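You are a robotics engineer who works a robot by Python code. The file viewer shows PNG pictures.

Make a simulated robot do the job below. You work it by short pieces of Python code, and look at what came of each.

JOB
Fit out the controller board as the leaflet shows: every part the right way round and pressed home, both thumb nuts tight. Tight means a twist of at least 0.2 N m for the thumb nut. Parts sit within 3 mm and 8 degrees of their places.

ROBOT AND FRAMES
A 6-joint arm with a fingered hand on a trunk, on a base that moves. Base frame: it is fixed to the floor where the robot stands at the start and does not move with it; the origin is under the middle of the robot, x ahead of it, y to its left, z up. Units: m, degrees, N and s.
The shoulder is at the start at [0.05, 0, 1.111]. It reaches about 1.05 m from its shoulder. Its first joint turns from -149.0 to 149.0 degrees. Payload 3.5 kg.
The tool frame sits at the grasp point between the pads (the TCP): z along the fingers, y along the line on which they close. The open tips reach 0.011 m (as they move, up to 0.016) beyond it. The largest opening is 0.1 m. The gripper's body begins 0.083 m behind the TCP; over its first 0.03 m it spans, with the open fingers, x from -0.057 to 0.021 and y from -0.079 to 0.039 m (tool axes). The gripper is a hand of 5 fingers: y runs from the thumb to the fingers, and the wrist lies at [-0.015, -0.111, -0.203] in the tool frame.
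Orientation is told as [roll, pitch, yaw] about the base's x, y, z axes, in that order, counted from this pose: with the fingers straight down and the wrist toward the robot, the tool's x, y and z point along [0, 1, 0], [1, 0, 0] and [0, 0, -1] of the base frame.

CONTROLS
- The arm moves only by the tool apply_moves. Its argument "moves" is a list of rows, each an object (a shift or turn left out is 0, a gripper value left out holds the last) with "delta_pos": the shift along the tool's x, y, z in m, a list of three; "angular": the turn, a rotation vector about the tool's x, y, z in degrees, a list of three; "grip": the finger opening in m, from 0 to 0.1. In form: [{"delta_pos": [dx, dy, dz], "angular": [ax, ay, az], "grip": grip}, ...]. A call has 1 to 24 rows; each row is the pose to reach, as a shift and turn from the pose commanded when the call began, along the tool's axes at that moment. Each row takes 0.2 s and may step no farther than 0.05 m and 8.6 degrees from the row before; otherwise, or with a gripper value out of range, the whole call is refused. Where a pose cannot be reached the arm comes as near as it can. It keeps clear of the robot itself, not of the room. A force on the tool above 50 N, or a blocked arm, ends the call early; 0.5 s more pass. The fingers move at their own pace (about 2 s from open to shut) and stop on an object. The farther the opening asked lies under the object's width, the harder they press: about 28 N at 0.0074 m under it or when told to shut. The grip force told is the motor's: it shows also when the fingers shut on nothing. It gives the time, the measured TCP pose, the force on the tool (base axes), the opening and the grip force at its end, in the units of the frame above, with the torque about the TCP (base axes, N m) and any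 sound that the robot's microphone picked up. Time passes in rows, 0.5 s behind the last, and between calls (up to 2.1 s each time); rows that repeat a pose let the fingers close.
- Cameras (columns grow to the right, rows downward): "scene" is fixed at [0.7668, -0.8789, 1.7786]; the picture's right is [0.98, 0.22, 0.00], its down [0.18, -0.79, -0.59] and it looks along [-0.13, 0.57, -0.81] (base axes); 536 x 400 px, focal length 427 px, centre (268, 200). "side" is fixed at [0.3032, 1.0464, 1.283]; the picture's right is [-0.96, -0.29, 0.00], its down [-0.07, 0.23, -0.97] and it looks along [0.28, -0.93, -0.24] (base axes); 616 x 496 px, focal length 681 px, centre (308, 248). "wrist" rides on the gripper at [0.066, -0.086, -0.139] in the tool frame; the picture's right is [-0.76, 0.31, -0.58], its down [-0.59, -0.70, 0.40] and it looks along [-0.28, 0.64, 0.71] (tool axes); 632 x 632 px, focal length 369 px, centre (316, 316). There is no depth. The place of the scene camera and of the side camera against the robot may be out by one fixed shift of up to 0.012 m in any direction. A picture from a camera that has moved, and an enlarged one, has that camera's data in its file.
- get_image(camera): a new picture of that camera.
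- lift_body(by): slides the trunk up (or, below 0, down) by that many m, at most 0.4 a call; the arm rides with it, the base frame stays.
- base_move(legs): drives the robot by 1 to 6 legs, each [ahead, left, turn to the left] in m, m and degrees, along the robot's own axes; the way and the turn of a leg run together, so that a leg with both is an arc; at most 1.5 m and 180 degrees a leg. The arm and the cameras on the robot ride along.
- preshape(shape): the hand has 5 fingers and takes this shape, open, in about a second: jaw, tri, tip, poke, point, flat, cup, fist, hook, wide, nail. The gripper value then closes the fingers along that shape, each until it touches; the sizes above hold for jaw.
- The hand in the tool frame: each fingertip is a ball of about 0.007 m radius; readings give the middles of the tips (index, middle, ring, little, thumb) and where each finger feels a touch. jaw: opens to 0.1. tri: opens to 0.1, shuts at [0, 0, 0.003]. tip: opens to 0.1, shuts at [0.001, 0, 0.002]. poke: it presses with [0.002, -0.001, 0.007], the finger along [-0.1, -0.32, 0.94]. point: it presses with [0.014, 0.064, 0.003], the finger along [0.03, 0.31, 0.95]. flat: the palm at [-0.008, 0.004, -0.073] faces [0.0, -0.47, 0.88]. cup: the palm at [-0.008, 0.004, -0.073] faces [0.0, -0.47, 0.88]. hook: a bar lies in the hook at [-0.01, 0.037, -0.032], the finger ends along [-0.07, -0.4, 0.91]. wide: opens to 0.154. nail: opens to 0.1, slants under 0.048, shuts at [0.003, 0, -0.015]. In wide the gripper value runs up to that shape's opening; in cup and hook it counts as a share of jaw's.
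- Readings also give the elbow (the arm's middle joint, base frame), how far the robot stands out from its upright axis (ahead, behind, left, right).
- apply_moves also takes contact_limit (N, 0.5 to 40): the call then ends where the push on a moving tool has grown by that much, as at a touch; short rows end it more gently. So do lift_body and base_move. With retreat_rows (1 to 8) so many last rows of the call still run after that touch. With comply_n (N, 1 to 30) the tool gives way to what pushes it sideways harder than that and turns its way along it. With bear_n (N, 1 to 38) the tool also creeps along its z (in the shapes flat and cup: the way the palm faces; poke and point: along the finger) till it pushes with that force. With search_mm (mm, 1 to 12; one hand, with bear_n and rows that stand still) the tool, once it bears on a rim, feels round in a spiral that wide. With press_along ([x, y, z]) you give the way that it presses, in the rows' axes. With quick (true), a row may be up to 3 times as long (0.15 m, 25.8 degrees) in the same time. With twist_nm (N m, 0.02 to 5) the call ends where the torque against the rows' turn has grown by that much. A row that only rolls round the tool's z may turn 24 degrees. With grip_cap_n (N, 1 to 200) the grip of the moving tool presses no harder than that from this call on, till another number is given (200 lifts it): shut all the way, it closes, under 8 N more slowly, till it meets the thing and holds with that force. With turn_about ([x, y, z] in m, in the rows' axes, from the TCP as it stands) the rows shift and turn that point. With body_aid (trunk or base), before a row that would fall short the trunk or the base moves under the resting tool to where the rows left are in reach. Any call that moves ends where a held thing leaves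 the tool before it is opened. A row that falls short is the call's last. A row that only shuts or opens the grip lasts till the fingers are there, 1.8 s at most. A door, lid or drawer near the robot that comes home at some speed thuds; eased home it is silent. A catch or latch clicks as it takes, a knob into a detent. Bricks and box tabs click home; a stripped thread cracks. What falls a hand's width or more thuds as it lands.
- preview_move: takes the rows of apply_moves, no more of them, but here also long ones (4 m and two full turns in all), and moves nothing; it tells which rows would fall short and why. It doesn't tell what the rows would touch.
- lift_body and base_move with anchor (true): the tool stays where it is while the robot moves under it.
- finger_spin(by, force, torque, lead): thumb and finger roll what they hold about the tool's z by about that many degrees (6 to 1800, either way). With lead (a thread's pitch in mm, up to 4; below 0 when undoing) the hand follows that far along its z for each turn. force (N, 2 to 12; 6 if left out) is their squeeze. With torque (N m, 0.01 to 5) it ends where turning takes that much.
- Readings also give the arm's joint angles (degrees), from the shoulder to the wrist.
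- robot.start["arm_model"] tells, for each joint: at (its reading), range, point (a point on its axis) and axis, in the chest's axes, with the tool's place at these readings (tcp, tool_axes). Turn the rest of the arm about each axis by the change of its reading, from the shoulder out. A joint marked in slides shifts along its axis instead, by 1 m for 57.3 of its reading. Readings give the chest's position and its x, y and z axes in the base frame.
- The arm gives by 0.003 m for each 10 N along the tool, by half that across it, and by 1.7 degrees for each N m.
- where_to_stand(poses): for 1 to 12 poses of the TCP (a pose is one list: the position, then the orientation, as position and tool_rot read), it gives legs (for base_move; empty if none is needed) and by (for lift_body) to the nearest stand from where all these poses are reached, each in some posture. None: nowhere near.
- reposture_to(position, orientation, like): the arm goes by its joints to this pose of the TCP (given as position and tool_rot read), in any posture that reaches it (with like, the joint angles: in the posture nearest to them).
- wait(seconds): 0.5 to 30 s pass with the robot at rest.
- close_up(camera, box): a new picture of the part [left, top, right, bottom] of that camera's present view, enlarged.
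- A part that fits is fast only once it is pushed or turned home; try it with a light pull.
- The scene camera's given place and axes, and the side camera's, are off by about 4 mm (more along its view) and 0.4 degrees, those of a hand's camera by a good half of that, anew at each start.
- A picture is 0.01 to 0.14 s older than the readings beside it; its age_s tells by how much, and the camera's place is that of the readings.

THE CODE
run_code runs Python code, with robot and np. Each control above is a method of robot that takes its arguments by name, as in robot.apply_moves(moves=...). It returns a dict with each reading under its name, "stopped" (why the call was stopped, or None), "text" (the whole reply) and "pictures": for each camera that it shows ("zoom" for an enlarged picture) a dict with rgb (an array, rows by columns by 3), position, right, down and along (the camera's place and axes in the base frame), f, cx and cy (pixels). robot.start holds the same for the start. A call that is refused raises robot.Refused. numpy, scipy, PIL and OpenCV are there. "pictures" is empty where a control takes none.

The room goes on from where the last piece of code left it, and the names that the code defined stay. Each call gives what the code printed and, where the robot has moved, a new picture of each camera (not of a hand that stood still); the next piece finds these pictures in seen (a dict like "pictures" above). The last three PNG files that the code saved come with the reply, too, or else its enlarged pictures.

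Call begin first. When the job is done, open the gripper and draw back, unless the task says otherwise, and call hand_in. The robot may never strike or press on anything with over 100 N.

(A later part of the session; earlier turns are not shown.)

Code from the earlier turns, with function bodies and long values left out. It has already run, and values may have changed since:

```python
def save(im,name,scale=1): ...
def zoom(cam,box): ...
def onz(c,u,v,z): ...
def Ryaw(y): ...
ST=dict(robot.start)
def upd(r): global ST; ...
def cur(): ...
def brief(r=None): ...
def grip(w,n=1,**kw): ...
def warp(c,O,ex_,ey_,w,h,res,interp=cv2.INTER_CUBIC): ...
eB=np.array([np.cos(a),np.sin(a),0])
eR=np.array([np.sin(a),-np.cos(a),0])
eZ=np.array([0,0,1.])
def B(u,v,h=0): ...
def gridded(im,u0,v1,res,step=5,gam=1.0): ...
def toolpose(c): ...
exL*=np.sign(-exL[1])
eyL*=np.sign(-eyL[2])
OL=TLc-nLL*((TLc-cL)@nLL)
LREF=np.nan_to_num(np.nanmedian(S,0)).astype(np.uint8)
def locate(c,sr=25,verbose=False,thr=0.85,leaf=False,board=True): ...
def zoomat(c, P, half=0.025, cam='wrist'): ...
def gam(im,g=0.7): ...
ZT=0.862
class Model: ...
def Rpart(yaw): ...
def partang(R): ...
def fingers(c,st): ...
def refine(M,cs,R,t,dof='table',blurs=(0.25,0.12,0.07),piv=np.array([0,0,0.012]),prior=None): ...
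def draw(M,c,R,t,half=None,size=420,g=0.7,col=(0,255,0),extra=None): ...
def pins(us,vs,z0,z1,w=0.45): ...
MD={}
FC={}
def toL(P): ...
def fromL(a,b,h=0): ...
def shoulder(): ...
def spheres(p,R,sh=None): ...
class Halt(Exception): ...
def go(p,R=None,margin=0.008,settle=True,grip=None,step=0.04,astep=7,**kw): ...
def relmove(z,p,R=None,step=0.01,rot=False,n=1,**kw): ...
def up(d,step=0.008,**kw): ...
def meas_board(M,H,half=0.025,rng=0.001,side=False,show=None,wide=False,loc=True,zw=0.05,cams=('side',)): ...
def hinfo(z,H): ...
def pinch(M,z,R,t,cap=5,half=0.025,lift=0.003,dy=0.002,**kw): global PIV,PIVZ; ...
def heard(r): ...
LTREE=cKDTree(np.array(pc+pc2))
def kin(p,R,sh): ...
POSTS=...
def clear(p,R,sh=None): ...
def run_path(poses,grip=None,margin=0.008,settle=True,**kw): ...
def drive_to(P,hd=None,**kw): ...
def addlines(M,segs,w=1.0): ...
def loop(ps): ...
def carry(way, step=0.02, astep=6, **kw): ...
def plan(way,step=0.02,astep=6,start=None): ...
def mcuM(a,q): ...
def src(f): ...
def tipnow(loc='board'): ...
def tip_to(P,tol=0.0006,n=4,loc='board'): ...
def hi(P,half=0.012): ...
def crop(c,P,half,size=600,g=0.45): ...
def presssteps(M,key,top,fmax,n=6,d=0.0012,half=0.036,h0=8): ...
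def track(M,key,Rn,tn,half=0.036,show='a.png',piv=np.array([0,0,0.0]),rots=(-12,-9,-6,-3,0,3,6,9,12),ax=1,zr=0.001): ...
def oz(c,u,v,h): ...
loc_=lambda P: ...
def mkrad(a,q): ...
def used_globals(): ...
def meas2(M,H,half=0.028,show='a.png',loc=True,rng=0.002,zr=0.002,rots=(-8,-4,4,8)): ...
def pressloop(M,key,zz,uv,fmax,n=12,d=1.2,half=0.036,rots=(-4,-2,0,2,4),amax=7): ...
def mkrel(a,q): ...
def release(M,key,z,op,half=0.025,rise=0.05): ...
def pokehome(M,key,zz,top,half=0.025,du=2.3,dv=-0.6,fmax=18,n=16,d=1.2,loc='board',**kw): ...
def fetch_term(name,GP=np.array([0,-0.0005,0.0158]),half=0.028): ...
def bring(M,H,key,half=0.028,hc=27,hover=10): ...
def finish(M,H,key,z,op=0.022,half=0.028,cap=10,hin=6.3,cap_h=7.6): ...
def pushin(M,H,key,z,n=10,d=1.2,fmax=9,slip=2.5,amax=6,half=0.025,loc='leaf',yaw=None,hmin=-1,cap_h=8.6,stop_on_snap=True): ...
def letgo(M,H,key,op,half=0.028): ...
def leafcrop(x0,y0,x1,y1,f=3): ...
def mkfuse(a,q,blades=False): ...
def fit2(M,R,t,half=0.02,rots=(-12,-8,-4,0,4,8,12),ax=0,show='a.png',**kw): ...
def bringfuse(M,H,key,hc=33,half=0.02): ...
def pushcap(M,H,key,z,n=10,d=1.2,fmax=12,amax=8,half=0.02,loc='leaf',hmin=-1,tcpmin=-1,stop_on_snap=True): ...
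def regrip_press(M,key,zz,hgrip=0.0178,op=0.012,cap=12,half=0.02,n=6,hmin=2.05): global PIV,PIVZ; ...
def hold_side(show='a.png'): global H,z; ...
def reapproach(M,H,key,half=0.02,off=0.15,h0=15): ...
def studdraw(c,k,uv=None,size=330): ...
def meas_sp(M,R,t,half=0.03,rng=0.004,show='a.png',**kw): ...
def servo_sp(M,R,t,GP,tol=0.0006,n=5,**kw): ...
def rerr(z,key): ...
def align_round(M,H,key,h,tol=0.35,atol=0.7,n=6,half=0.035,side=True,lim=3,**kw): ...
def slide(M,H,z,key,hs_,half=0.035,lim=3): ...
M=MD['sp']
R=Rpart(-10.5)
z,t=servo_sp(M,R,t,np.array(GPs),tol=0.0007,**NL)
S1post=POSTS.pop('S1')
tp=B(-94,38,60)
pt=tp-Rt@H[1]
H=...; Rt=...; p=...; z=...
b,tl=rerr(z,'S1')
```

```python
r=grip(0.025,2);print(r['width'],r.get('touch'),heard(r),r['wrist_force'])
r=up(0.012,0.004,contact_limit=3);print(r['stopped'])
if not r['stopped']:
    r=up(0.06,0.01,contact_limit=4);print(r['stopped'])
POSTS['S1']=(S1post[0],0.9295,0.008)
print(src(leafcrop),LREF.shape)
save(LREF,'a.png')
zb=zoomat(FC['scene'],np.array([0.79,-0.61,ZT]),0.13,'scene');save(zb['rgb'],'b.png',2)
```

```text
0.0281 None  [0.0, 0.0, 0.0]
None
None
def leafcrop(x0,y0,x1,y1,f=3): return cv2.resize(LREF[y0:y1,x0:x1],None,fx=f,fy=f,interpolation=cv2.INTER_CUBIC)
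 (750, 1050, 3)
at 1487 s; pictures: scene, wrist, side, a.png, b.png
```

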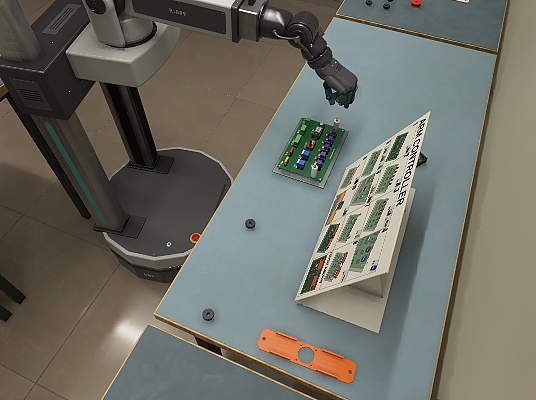

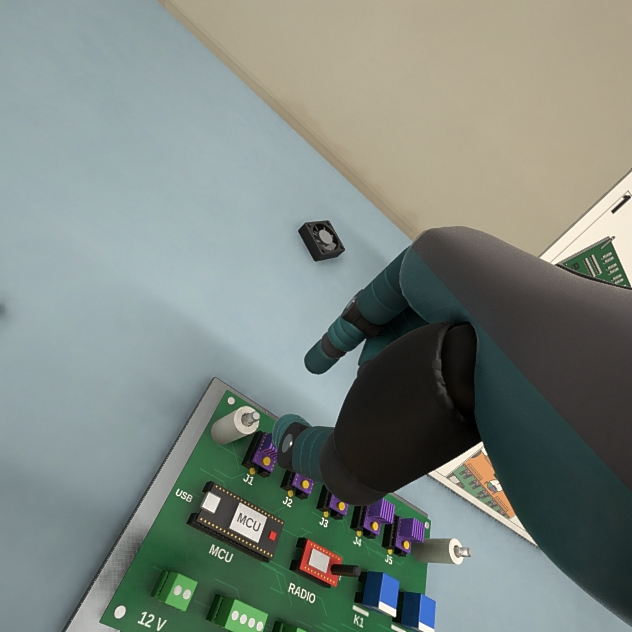

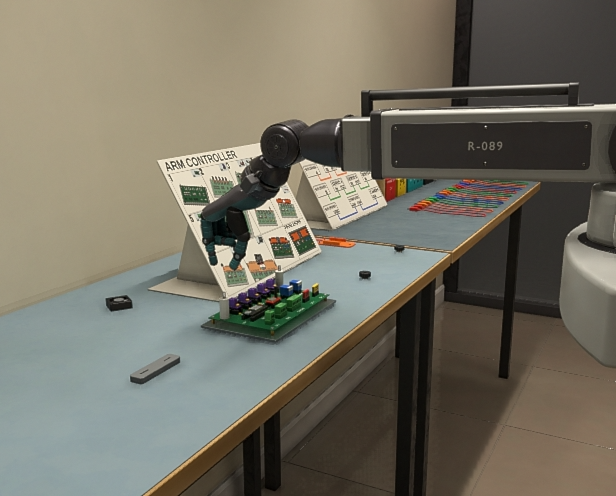

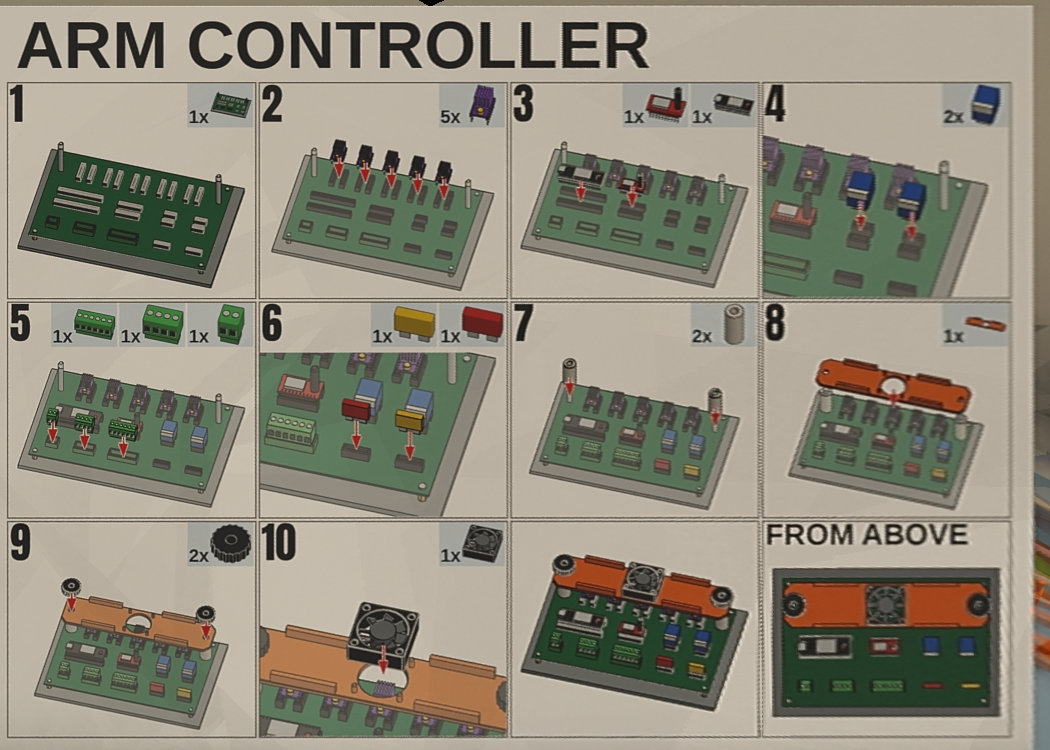

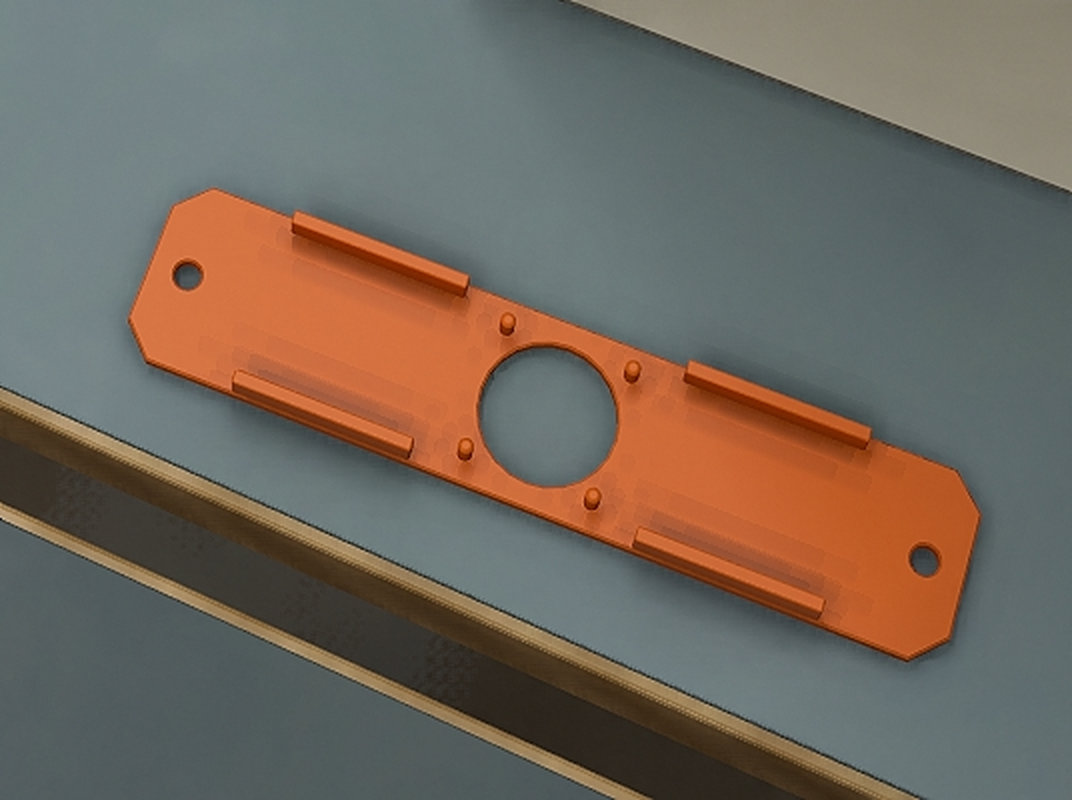

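```python
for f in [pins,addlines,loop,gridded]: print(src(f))
import linecache
for i in range(1,230):
    L=linecache.getlines('code%d'%i);s=''.join(L)
    if 'class Model' in s: 
        j=s.index('class Model');last=(i,s[j:j+3800])
print(last[0]);print(last[1])
h1=onz(zb,186/2,274/2,ZT+0.003);h2=onz(zb,925/2,559/2,ZT+0.003);print(h1,h2,np.linalg.norm(h1-h2),toL(h1),toL(h2))
bc=(h1+h2)/2;bd=(h2-h1)/np.linalg.norm(h2-h1);print(np.degrees(np.arctan2(bd[1],bd[0])))
bn=np.cross(eZ,bd)
im,uv=warp(zb,bc-bd*0.115+bn*0.035,bd,-bn,0.23,0.07,0.0002)
save(gridded(im,-115,35,0.2,10,0.8),'a.png')
zs=zoomat(FC['side'],bc,0.08,'side');save(zs['rgb'],'b.png',1.5)
```

```text
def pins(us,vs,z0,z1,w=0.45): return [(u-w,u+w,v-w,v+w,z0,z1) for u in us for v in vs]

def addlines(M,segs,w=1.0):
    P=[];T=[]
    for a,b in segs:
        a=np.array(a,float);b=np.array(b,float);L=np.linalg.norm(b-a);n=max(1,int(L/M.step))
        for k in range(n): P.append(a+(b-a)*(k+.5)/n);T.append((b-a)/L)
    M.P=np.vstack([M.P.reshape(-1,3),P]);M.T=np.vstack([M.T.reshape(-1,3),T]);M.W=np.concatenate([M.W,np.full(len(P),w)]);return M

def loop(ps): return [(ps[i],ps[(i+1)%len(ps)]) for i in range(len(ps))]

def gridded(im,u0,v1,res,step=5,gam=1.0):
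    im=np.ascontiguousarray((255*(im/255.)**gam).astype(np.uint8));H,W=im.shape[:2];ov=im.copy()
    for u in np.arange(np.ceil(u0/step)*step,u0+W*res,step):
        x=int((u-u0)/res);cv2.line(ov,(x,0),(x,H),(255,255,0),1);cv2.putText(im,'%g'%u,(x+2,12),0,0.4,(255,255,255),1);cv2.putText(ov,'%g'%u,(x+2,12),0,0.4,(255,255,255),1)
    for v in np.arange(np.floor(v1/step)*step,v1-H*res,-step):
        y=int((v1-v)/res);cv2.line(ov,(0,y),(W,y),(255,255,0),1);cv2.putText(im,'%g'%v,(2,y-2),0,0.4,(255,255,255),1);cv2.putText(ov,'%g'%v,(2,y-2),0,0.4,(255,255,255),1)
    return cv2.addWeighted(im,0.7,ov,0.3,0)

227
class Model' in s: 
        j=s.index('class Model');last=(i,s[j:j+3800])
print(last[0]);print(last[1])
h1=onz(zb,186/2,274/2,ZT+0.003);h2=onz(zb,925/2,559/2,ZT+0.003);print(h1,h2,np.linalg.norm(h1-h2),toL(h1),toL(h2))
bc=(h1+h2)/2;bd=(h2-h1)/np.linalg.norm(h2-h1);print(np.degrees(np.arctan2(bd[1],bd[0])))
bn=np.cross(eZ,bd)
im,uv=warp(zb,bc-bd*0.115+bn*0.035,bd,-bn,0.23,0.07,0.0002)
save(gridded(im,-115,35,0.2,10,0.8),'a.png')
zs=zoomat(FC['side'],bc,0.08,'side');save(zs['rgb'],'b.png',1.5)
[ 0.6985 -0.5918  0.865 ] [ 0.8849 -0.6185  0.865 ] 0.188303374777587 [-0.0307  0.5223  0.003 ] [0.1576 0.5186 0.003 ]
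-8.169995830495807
at 1487 s; pictures: a.png, b.png
```

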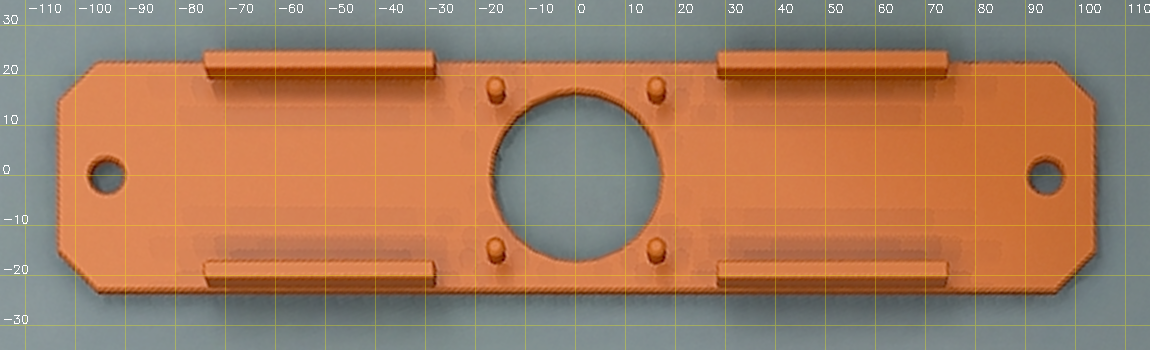

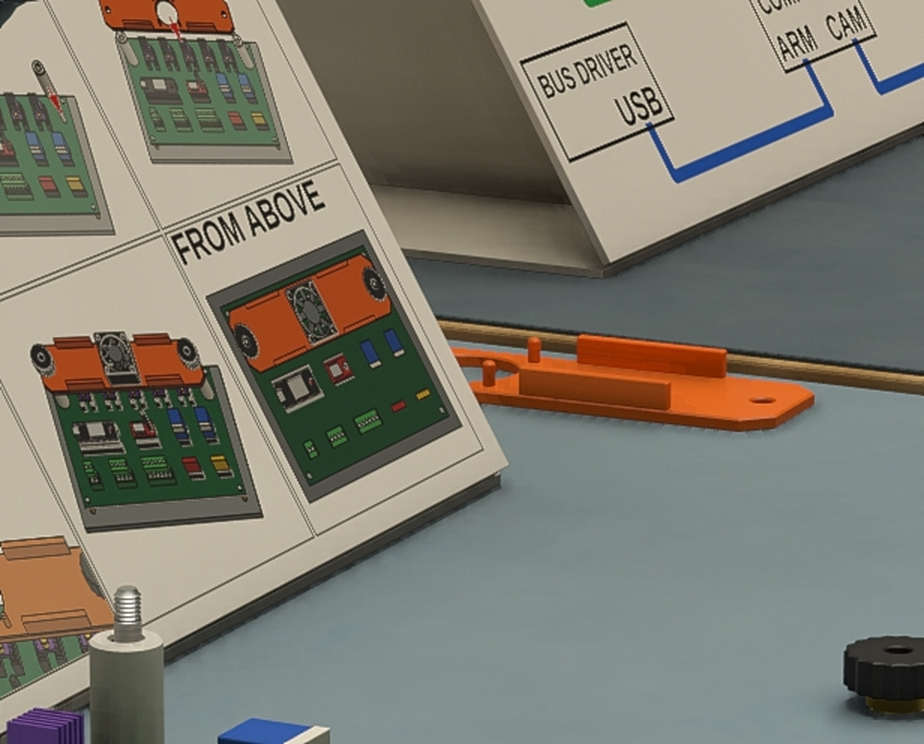

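```python
for i in range(1,226):
    L=linecache.getlines('code%d'%i);s=''.join(L)
    if '\nclass Model' in s or s.startswith('class Model'):
        j=s.index('class Model');last=(i,s[j:j+3300])
print(last[0]);print(last[1])
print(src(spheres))
P2=onz(zs,607/1.5,274/1.5,ZT);print('other leaflet corner',P2,toL(P2))
print(toL(B(94,38,0)),toL(B(-94,38,0)))
```

```text
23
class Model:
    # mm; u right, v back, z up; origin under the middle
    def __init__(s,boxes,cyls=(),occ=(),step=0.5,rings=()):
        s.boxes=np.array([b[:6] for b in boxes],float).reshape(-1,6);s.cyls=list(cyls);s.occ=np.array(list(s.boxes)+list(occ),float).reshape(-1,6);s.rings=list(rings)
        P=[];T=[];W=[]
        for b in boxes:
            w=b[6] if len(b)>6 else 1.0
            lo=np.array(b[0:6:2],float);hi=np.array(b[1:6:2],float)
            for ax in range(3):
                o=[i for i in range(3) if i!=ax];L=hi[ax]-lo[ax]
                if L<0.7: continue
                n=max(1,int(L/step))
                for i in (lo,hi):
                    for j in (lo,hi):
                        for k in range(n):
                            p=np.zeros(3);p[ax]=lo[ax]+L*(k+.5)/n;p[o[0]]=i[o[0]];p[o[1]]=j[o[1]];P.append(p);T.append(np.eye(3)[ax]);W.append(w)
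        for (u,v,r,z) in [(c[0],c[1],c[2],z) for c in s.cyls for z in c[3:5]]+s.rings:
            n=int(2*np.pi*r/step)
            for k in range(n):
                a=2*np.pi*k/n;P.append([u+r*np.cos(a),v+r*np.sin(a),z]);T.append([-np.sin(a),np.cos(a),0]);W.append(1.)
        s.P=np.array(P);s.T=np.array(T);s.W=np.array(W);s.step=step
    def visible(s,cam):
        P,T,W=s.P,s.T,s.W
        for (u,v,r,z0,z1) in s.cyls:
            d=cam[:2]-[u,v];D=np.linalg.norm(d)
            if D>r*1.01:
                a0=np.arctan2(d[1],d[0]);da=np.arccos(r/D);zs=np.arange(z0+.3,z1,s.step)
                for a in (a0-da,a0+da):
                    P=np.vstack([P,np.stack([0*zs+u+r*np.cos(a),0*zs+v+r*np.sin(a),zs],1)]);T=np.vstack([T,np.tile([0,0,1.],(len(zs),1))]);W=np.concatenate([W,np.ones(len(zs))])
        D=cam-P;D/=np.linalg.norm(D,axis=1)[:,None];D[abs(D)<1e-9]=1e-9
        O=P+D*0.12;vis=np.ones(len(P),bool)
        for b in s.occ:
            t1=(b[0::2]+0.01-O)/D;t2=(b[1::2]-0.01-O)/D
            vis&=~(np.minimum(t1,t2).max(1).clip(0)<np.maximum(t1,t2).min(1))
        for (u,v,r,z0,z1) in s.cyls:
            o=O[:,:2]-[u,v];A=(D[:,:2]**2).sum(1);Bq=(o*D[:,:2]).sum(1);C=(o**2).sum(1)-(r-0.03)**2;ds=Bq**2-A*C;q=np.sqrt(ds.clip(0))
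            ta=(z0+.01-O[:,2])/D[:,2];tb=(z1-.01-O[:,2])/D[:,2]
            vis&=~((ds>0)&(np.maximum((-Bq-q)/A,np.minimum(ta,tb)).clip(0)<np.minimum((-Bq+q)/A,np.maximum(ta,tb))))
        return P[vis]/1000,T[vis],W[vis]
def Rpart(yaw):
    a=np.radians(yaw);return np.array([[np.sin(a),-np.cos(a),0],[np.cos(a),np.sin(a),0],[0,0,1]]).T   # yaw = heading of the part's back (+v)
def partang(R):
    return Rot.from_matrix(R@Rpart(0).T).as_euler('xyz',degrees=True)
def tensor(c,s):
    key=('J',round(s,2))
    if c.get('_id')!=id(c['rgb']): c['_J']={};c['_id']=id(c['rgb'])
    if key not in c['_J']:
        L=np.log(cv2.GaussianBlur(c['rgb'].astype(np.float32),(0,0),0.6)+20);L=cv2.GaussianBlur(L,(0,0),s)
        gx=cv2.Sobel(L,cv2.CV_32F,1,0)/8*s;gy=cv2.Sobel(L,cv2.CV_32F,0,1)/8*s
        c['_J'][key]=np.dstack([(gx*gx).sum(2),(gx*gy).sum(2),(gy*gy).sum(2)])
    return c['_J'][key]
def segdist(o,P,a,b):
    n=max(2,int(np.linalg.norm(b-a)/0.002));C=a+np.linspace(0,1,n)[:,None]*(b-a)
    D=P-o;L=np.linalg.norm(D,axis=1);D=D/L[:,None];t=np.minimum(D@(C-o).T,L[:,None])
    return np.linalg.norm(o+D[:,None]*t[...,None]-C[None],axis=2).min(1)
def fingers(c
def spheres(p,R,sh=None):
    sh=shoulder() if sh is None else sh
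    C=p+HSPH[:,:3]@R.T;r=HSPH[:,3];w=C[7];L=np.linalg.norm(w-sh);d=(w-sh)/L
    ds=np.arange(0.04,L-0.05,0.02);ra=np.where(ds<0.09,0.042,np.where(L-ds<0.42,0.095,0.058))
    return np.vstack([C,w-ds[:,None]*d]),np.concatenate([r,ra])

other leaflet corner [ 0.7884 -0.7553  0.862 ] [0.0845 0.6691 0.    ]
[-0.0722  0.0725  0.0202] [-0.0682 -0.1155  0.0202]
at 1487 s; pictures: none, as the robot has not moved
```

```python
def mkbr(a,q):
    Lh,Wh,th,ch,r0,r1,rw,rh,rc,rhole,pr,ph=q
    bx=[(s*r0 if s>0 else -r1,s*r1 if s>0 else -r0,(Wh-rw) if k>0 else -Wh,Wh if k>0 else -(Wh-rw),th,rh) for s in(-1,1) for k in(-1,1)]
    cy=[(s*16,k*16,pr,th,ph) for s in(-1,1) for k in(-1,1)]
    occ=[(-Lh+ch,Lh-ch,-Wh,Wh,0,th),(-Lh,Lh,-Wh+ch,Wh-ch,0,th)]
    Mb=Model(bx,cy,occ,step=0.8,rings=[(0,0,rc,th+0.02),(94,0,rhole,th+0.02),(-94,0,rhole,th+0.02)])
    # rib foot on the outer face is no edge
    k=~((abs(abs(Mb.P[:,1])-Wh)<1e-6)&(abs(Mb.P[:,2]-th)<1e-6));Mb.P,Mb.T,Mb.W=Mb.P[k],Mb.T[k],Mb.W[k]
    o=[(Lh,Wh-ch),(Lh-ch,Wh),(-Lh+ch,Wh),(-Lh,Wh-ch),(-Lh,-Wh+ch),(-Lh+ch,-Wh),(Lh-ch,-Wh),(Lh,-Wh+ch)]
    top=[s for s in loop([(x,y,th) for x,y in o]) if abs(s[0][0]-s[1][0])<50]
    for k in(-1,1): top+=[((-Lh+ch,k*Wh,th),(-r1,k*Wh,th)),((-r0,k*Wh,th),(r0,k*Wh,th)),((r1,k*Wh,th),(Lh-ch,k*Wh,th))]
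    addlines(Mb,top);addlines(Mb,loop([(x,y,0) for x,y in o]),0.7)
    return Mb
qb=[104,23,3,8,28,74,2.5,11,17,3.7,1.5,10]
Mb=mkbr(0,qb);Rb0=Rpart(81.8);tb0=np.array([bc[0],bc[1],ZT])
zb['caps']=[]
Rb0,tb0,s=refine(Mb,[zb],Rb0,tb0,'table',blurs=(0.6,0.4,0.25));print(tb0,partang(Rb0),s)
# side picture: mask what the leaflet hides
zs['caps']=[(fromL(0.15*k,0.419-0.06,0.27*k),fromL(0.15*k,0.2,0.27*k),0.0) for k in(0,)]
save(draw(Mb,zb,Rb0,tb0,size=1100),'a.png');save(draw(Mb,zs,Rb0,tb0,size=1100),'b.png')
```

```text
[ 0.7921 -0.605   0.862 ] [ 0.      0.     81.8295] 0.6331714642570812
at 1487 s; pictures: a.png, b.png
```

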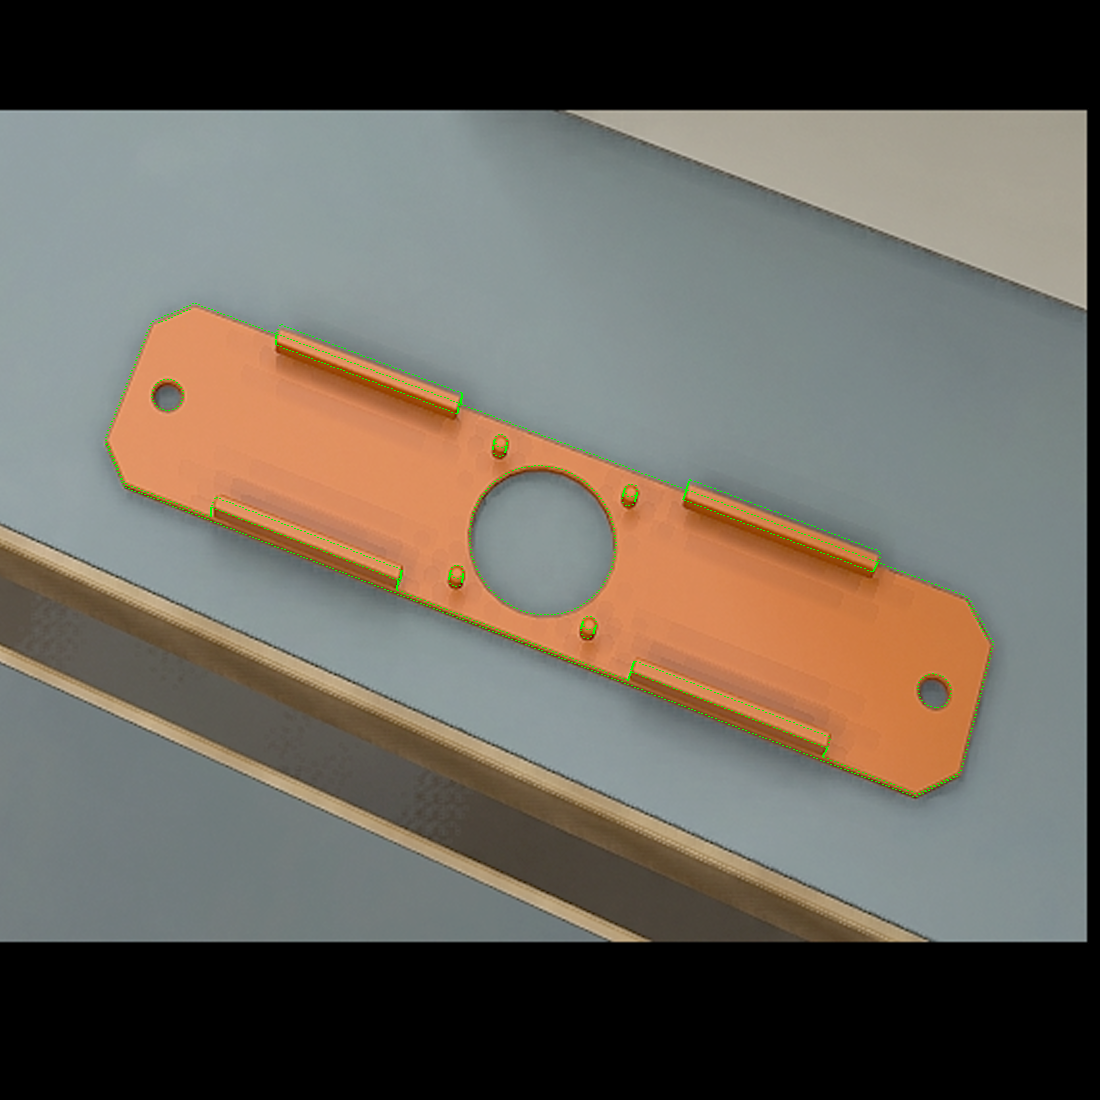

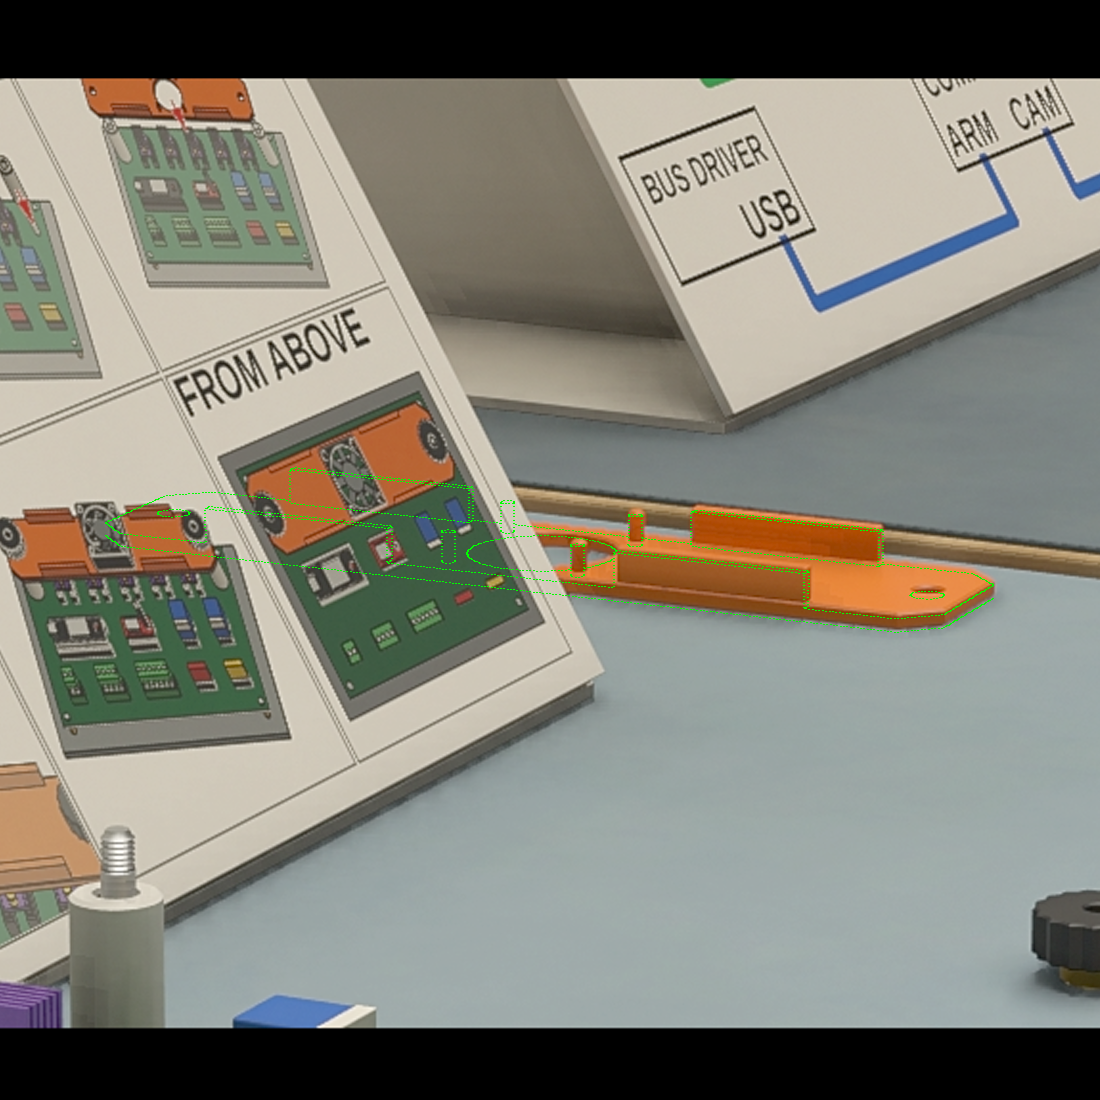

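```python
MD['br']=Mb
sc=zoom('scene',[0,200,268,400]);save(gam(sc['rgb'],0.6),'a.png',1.6)
for u,v in ((10,318),(22,302),(218,352)): P=onz(FC['scene'],u,v,0);print(P,toL(P))
p,Rt=cur();sh0=shoulder();d=np.array([0.04-0.0915,-0.38-0.1086,0])
print([clear(p+d*s,Rt,sh0+d*s) for s in (0,.25,.5,.75,1)])
print(toL(np.array([0.04,-0.38,0])),ST['elbow'] if 'elbow' in ST else ST.keys())
print(ST['text'])
```

```text
[-0.4499 -0.4796  0.    ] [-1.1822  0.5974 -0.862 ]
[-0.4395 -0.4035  0.    ] [-1.1842  0.5206 -0.862 ]
[ 0.4583 -0.4187  0.    ] [-0.2958  0.3904 -0.862 ]
[{'leaf': 0.131, 'il': 17, 'wall': 0.365, 'iw': 15, 'table': 0.1234, 'post': (0.0415, 'S1', 23)}, {'leaf': 0.0894, 'il': 22, 'wall': 0.3563, 'iw': 15, 'table': 0.1234, 'post': (0.064, 'ant', 23)}, {'leaf': 0.0833, 'il': 22, 'wall': 0.3477, 'iw': 15, 'table': 0.1234, 'post': (0.0601, 'S2', 23)}, {'leaf': 0.0772, 'il': 22, 'wall': 0.339, 'iw': 15, 'table': 0.1234, 'post': (0.1694, 'S2', 23)}, {'leaf': 0.0711, 'il': 22, 'wall': 0.3304, 'iw': 15, 'table': 0.1234, 'post': (0.2817, 'S2', 8)}]
[-0.7148  0.4198 -0.862 ] [0.5472, 0.064, 1.1831]
time_s: 1486.7
position: [0.7638, 0.0457, 0.9812]
tool_rot: [0.1, -1.6, -10.4]
wrist_force: [-1.1, -0.3, 0.6]
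ft_torque: [0.04, 0.04, 0.02]
width: 0.0281
grasp_force: 0.1
shape: tip
fingertips: [[0.0004, 0.0193, 0.0028], [-0.0078, -0.0119, -0.0315], [-0.0225, -0.0151, -0.0404], [-0.0335, -0.015, -0.0483], [-0.0002, -0.0197, 0.0034]]
joint angles: [6.3, 87.8, 0.0, 1.7, -3.3, -49.5, 5.4]
elbow: [0.5472, 0.064, 1.1831]
joints allow a turn about the tool's z of: [120.0, -140.0]
trunk travel left (down, up): [-0.696, 0.014]
robot x, y, heading: [0.0911, 0.1083, -0.3]
stands out: [0.711, 0.346, 0.31, 0.314]
chest position: [0.0911, 0.1086, 1.2]
chest axes: [[1.0, -0.0025, 0.0007], [0.0025, 1.0, -0.0005], [-0.0007, 0.0005, 1.0]]
at 1487 s; pictures: a.png
```

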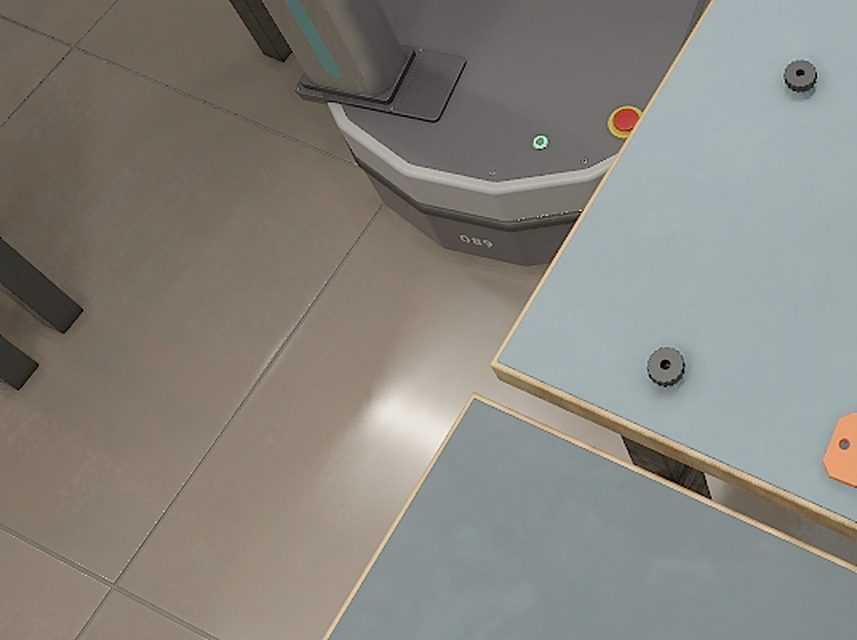

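```python
go([0.745,0.045,0.995],Ryaw(-10))
drive_to((0.055,-0.38),0)
r=upd(robot.preshape(shape='tri'));print(r['fingertips'],r['width'])
r=grip(0.06,2);print(r['fingertips'],r['width'])
Rb0=Rpart(81.83);GPb=np.array([-0.042,0,0.0125])
pg=tb0+Rb0@GPb;Rgb=Ryaw(81.83)
print(pg,toL(pg),clear(pg,Rgb),kin(pg,Rgb,shoulder()))
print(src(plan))
```

```text
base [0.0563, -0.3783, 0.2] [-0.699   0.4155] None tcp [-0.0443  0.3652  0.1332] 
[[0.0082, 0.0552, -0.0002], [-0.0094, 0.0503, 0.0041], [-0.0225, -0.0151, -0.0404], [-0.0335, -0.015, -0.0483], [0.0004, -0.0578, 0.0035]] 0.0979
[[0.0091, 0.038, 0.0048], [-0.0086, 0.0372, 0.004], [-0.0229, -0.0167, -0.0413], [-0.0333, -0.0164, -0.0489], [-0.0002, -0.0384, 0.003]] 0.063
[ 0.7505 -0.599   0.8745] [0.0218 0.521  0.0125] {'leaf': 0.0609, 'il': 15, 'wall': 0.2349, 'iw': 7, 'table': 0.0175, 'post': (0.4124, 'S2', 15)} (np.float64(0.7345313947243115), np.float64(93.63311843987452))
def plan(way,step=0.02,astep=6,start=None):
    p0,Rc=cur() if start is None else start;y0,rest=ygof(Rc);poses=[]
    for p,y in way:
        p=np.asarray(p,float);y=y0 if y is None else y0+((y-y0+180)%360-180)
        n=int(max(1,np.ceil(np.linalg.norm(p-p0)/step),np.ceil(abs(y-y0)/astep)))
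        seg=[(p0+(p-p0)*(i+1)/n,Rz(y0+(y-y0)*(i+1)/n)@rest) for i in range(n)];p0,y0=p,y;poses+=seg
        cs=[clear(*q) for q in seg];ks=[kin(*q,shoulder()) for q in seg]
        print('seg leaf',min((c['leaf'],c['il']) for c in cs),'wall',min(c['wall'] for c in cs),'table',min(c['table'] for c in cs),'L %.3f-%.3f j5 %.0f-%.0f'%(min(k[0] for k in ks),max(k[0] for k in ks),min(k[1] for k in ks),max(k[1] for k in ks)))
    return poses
at 1493 s; pictures: scene, wrist, side
```

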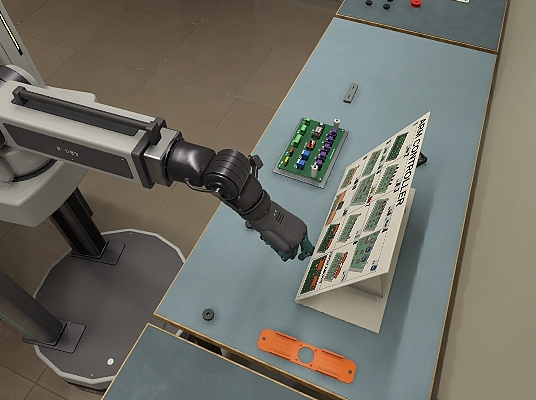

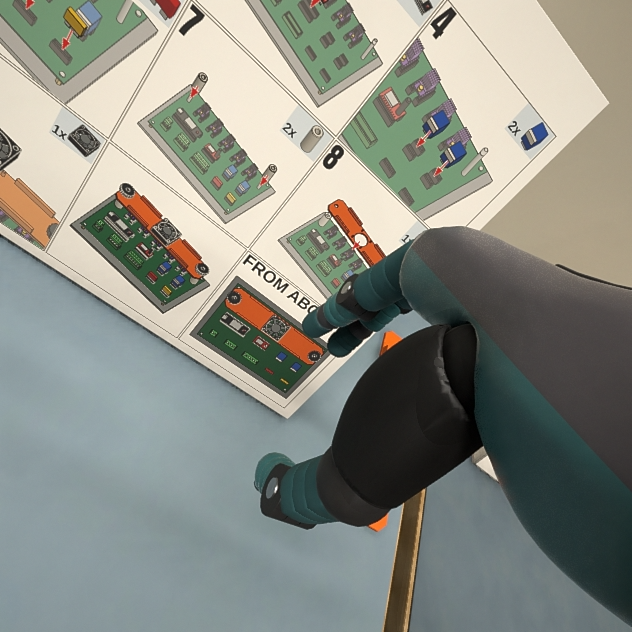

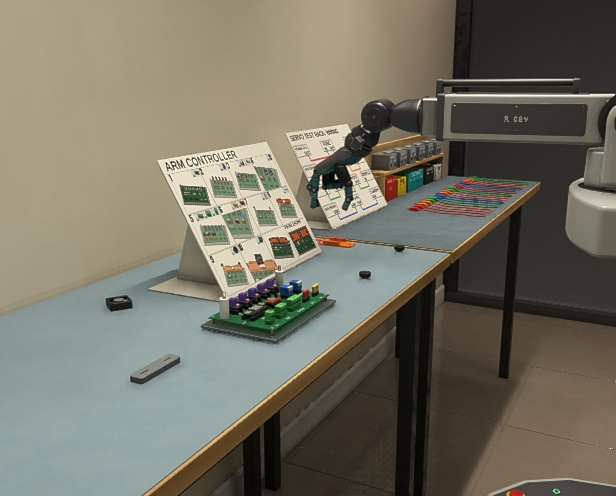

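```python
c=robot.get_image(camera='wrist')['pictures']['wrist'];c=locate(c,leaf=True,board=False,thr=0.8,verbose=True)
def leafview(c,x0,y0,x1,y1,res=0.0001):
    P=OL+(exL*(x0+x1)/2+eyL*(y0+y1)/2)*.0004;zz=zoomat(c,P,max(x1-x0,y1-y0)*.0004*0.62)
    return warp(zz,OL+(exL*x0+eyL*y0)*.0004,exL,eyL,(x1-x0)*.0004,(y1-y0)*.0004,res)[0]
save(gam(leafview(c,762,522,1012,737),0.8),'a.png');save(gam(leafview(c,510,522,760,737),0.8),'b.png');save(gam(leafview(c,762,302,1012,517),0.8),'c.png')
```

```text
locate n 24 24 res 0.037 rot [-0.0079 -0.012  -0.0781] mm [ 1.5661 -0.0027  0.6913]
at 1493 s; pictures: a.png, b.png, c.png
```

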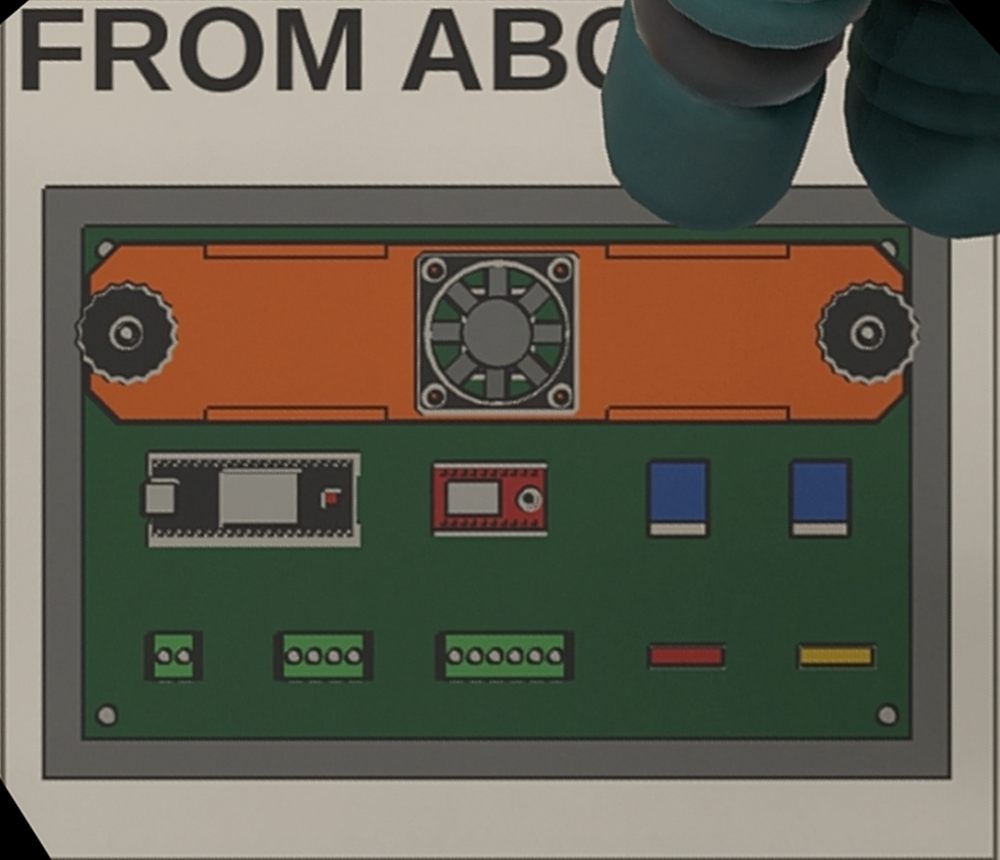

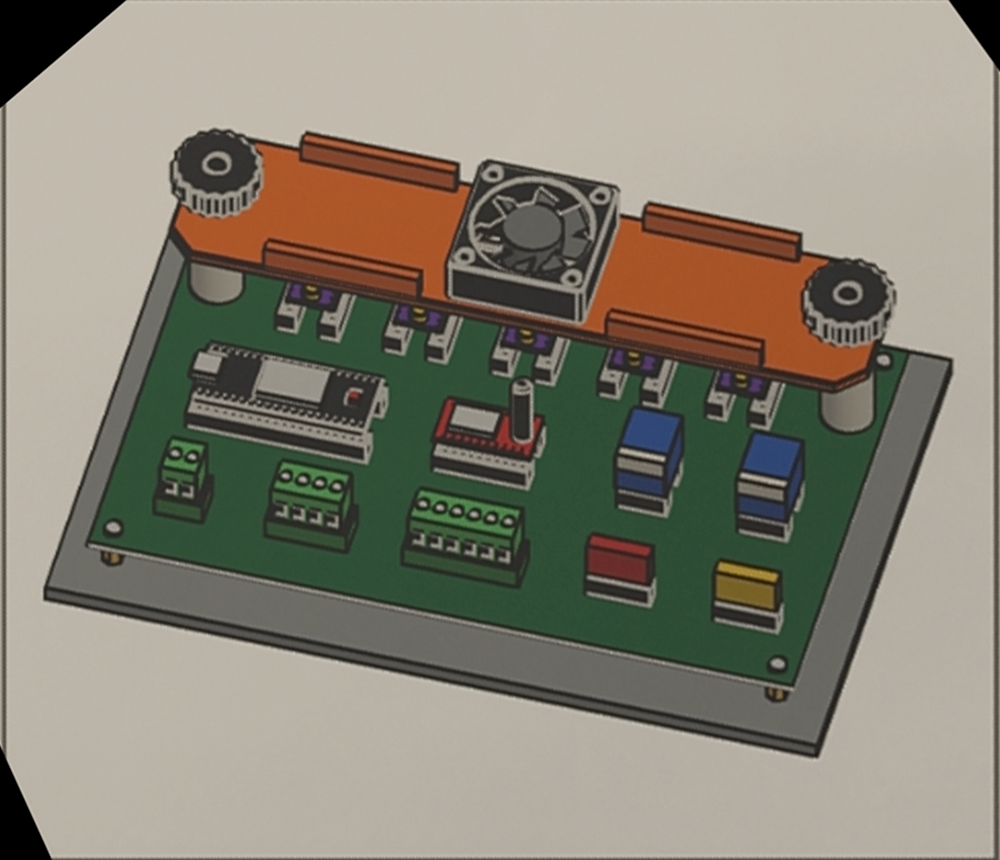

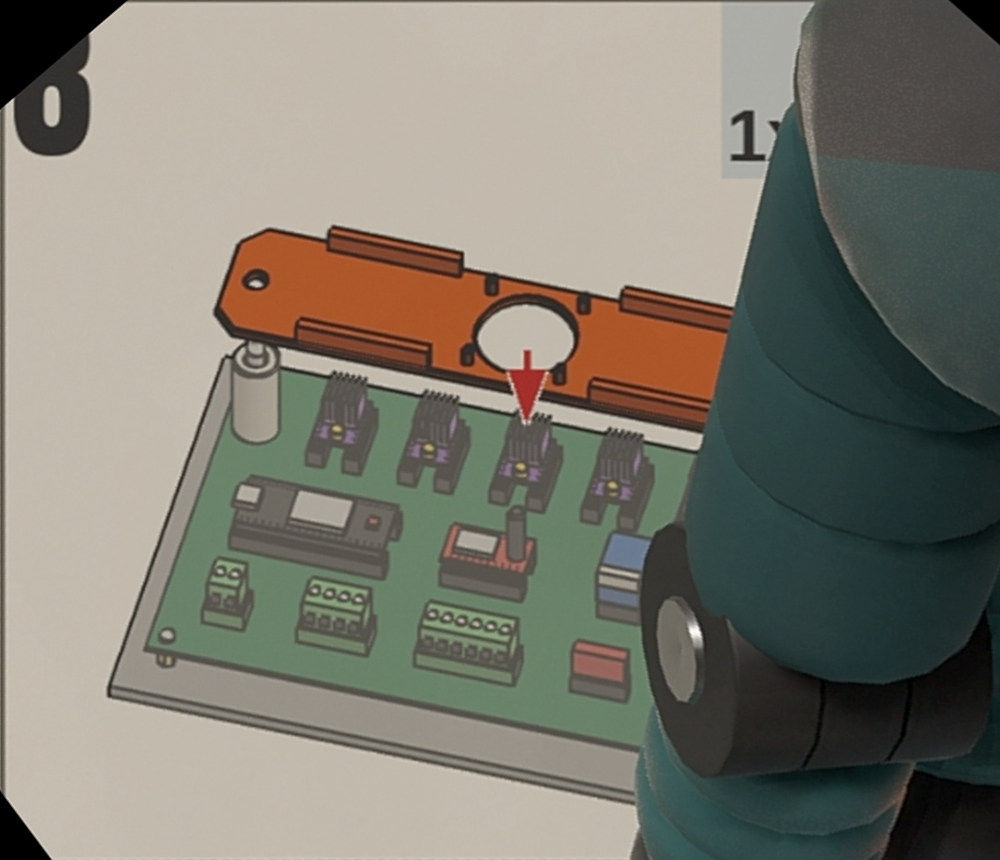

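```python
LT0=LTREE
from scipy.spatial import cKDTree
ext=np.array([fromL(0.08+0.15*s,b_,0.27*s) for s in np.linspace(0,1,30) for b_ in np.arange(0.665,1.08,0.01)]+[fromL(a_,0.665,h_) for a_ in np.arange(0.08,0.27,0.01) for h_ in (0,)])
LTREE=cKDTree(np.vstack([LT0.data,ext]))
way=[([0.665,-0.53,0.985],35),([0.70,-0.592,0.96],81.83),(pg+[0,0,0.05],81.83)]
poses=plan(way,step=0.025,astep=6)
run_path(poses)
brief();print(ST['joint angles'])
M=MD['br']
c=robot.get_image(camera='wrist')['pictures']['wrist'];c=locate(c,leaf=True,board=False,thr=0.8,verbose=True)
z=zoomat(c,tb0+Rb0@[-0.04,0,0],0.08);z['caps']=fingers(z,ST)
save(draw(M,z,Rb0,tb0,size=900),'a.png')
```

```text
seg leaf (0.0833, 22) wall 0.3352 table 0.1279 L 0.491-0.528 j5 53-72
seg leaf (0.0855, 17) wall 0.2858 table 0.1029 L 0.546-0.678 j5 75-100
seg leaf (0.0629, 16) wall 0.2349 table 0.0674 L 0.694-0.728 j5 97-99
t 1497.5 p [0.7511, -0.6003, 0.9239] rot [0.2, -0.1, 81.9] F [0.5, 0.8, 0.0] T [-0.04, 0.02, 0.0] w 0.063 gf 0.0 stop None
[27.9, 84.2, 0.0, 14.3, 34.9, -97.0, -109.0]
locate n 37 37 res 0.052 rot [-0.0411  0.0318 -0.0129] mm [0.4881 1.5312 1.2864]
at 1497 s; pictures: scene, wrist, side, a.png
```

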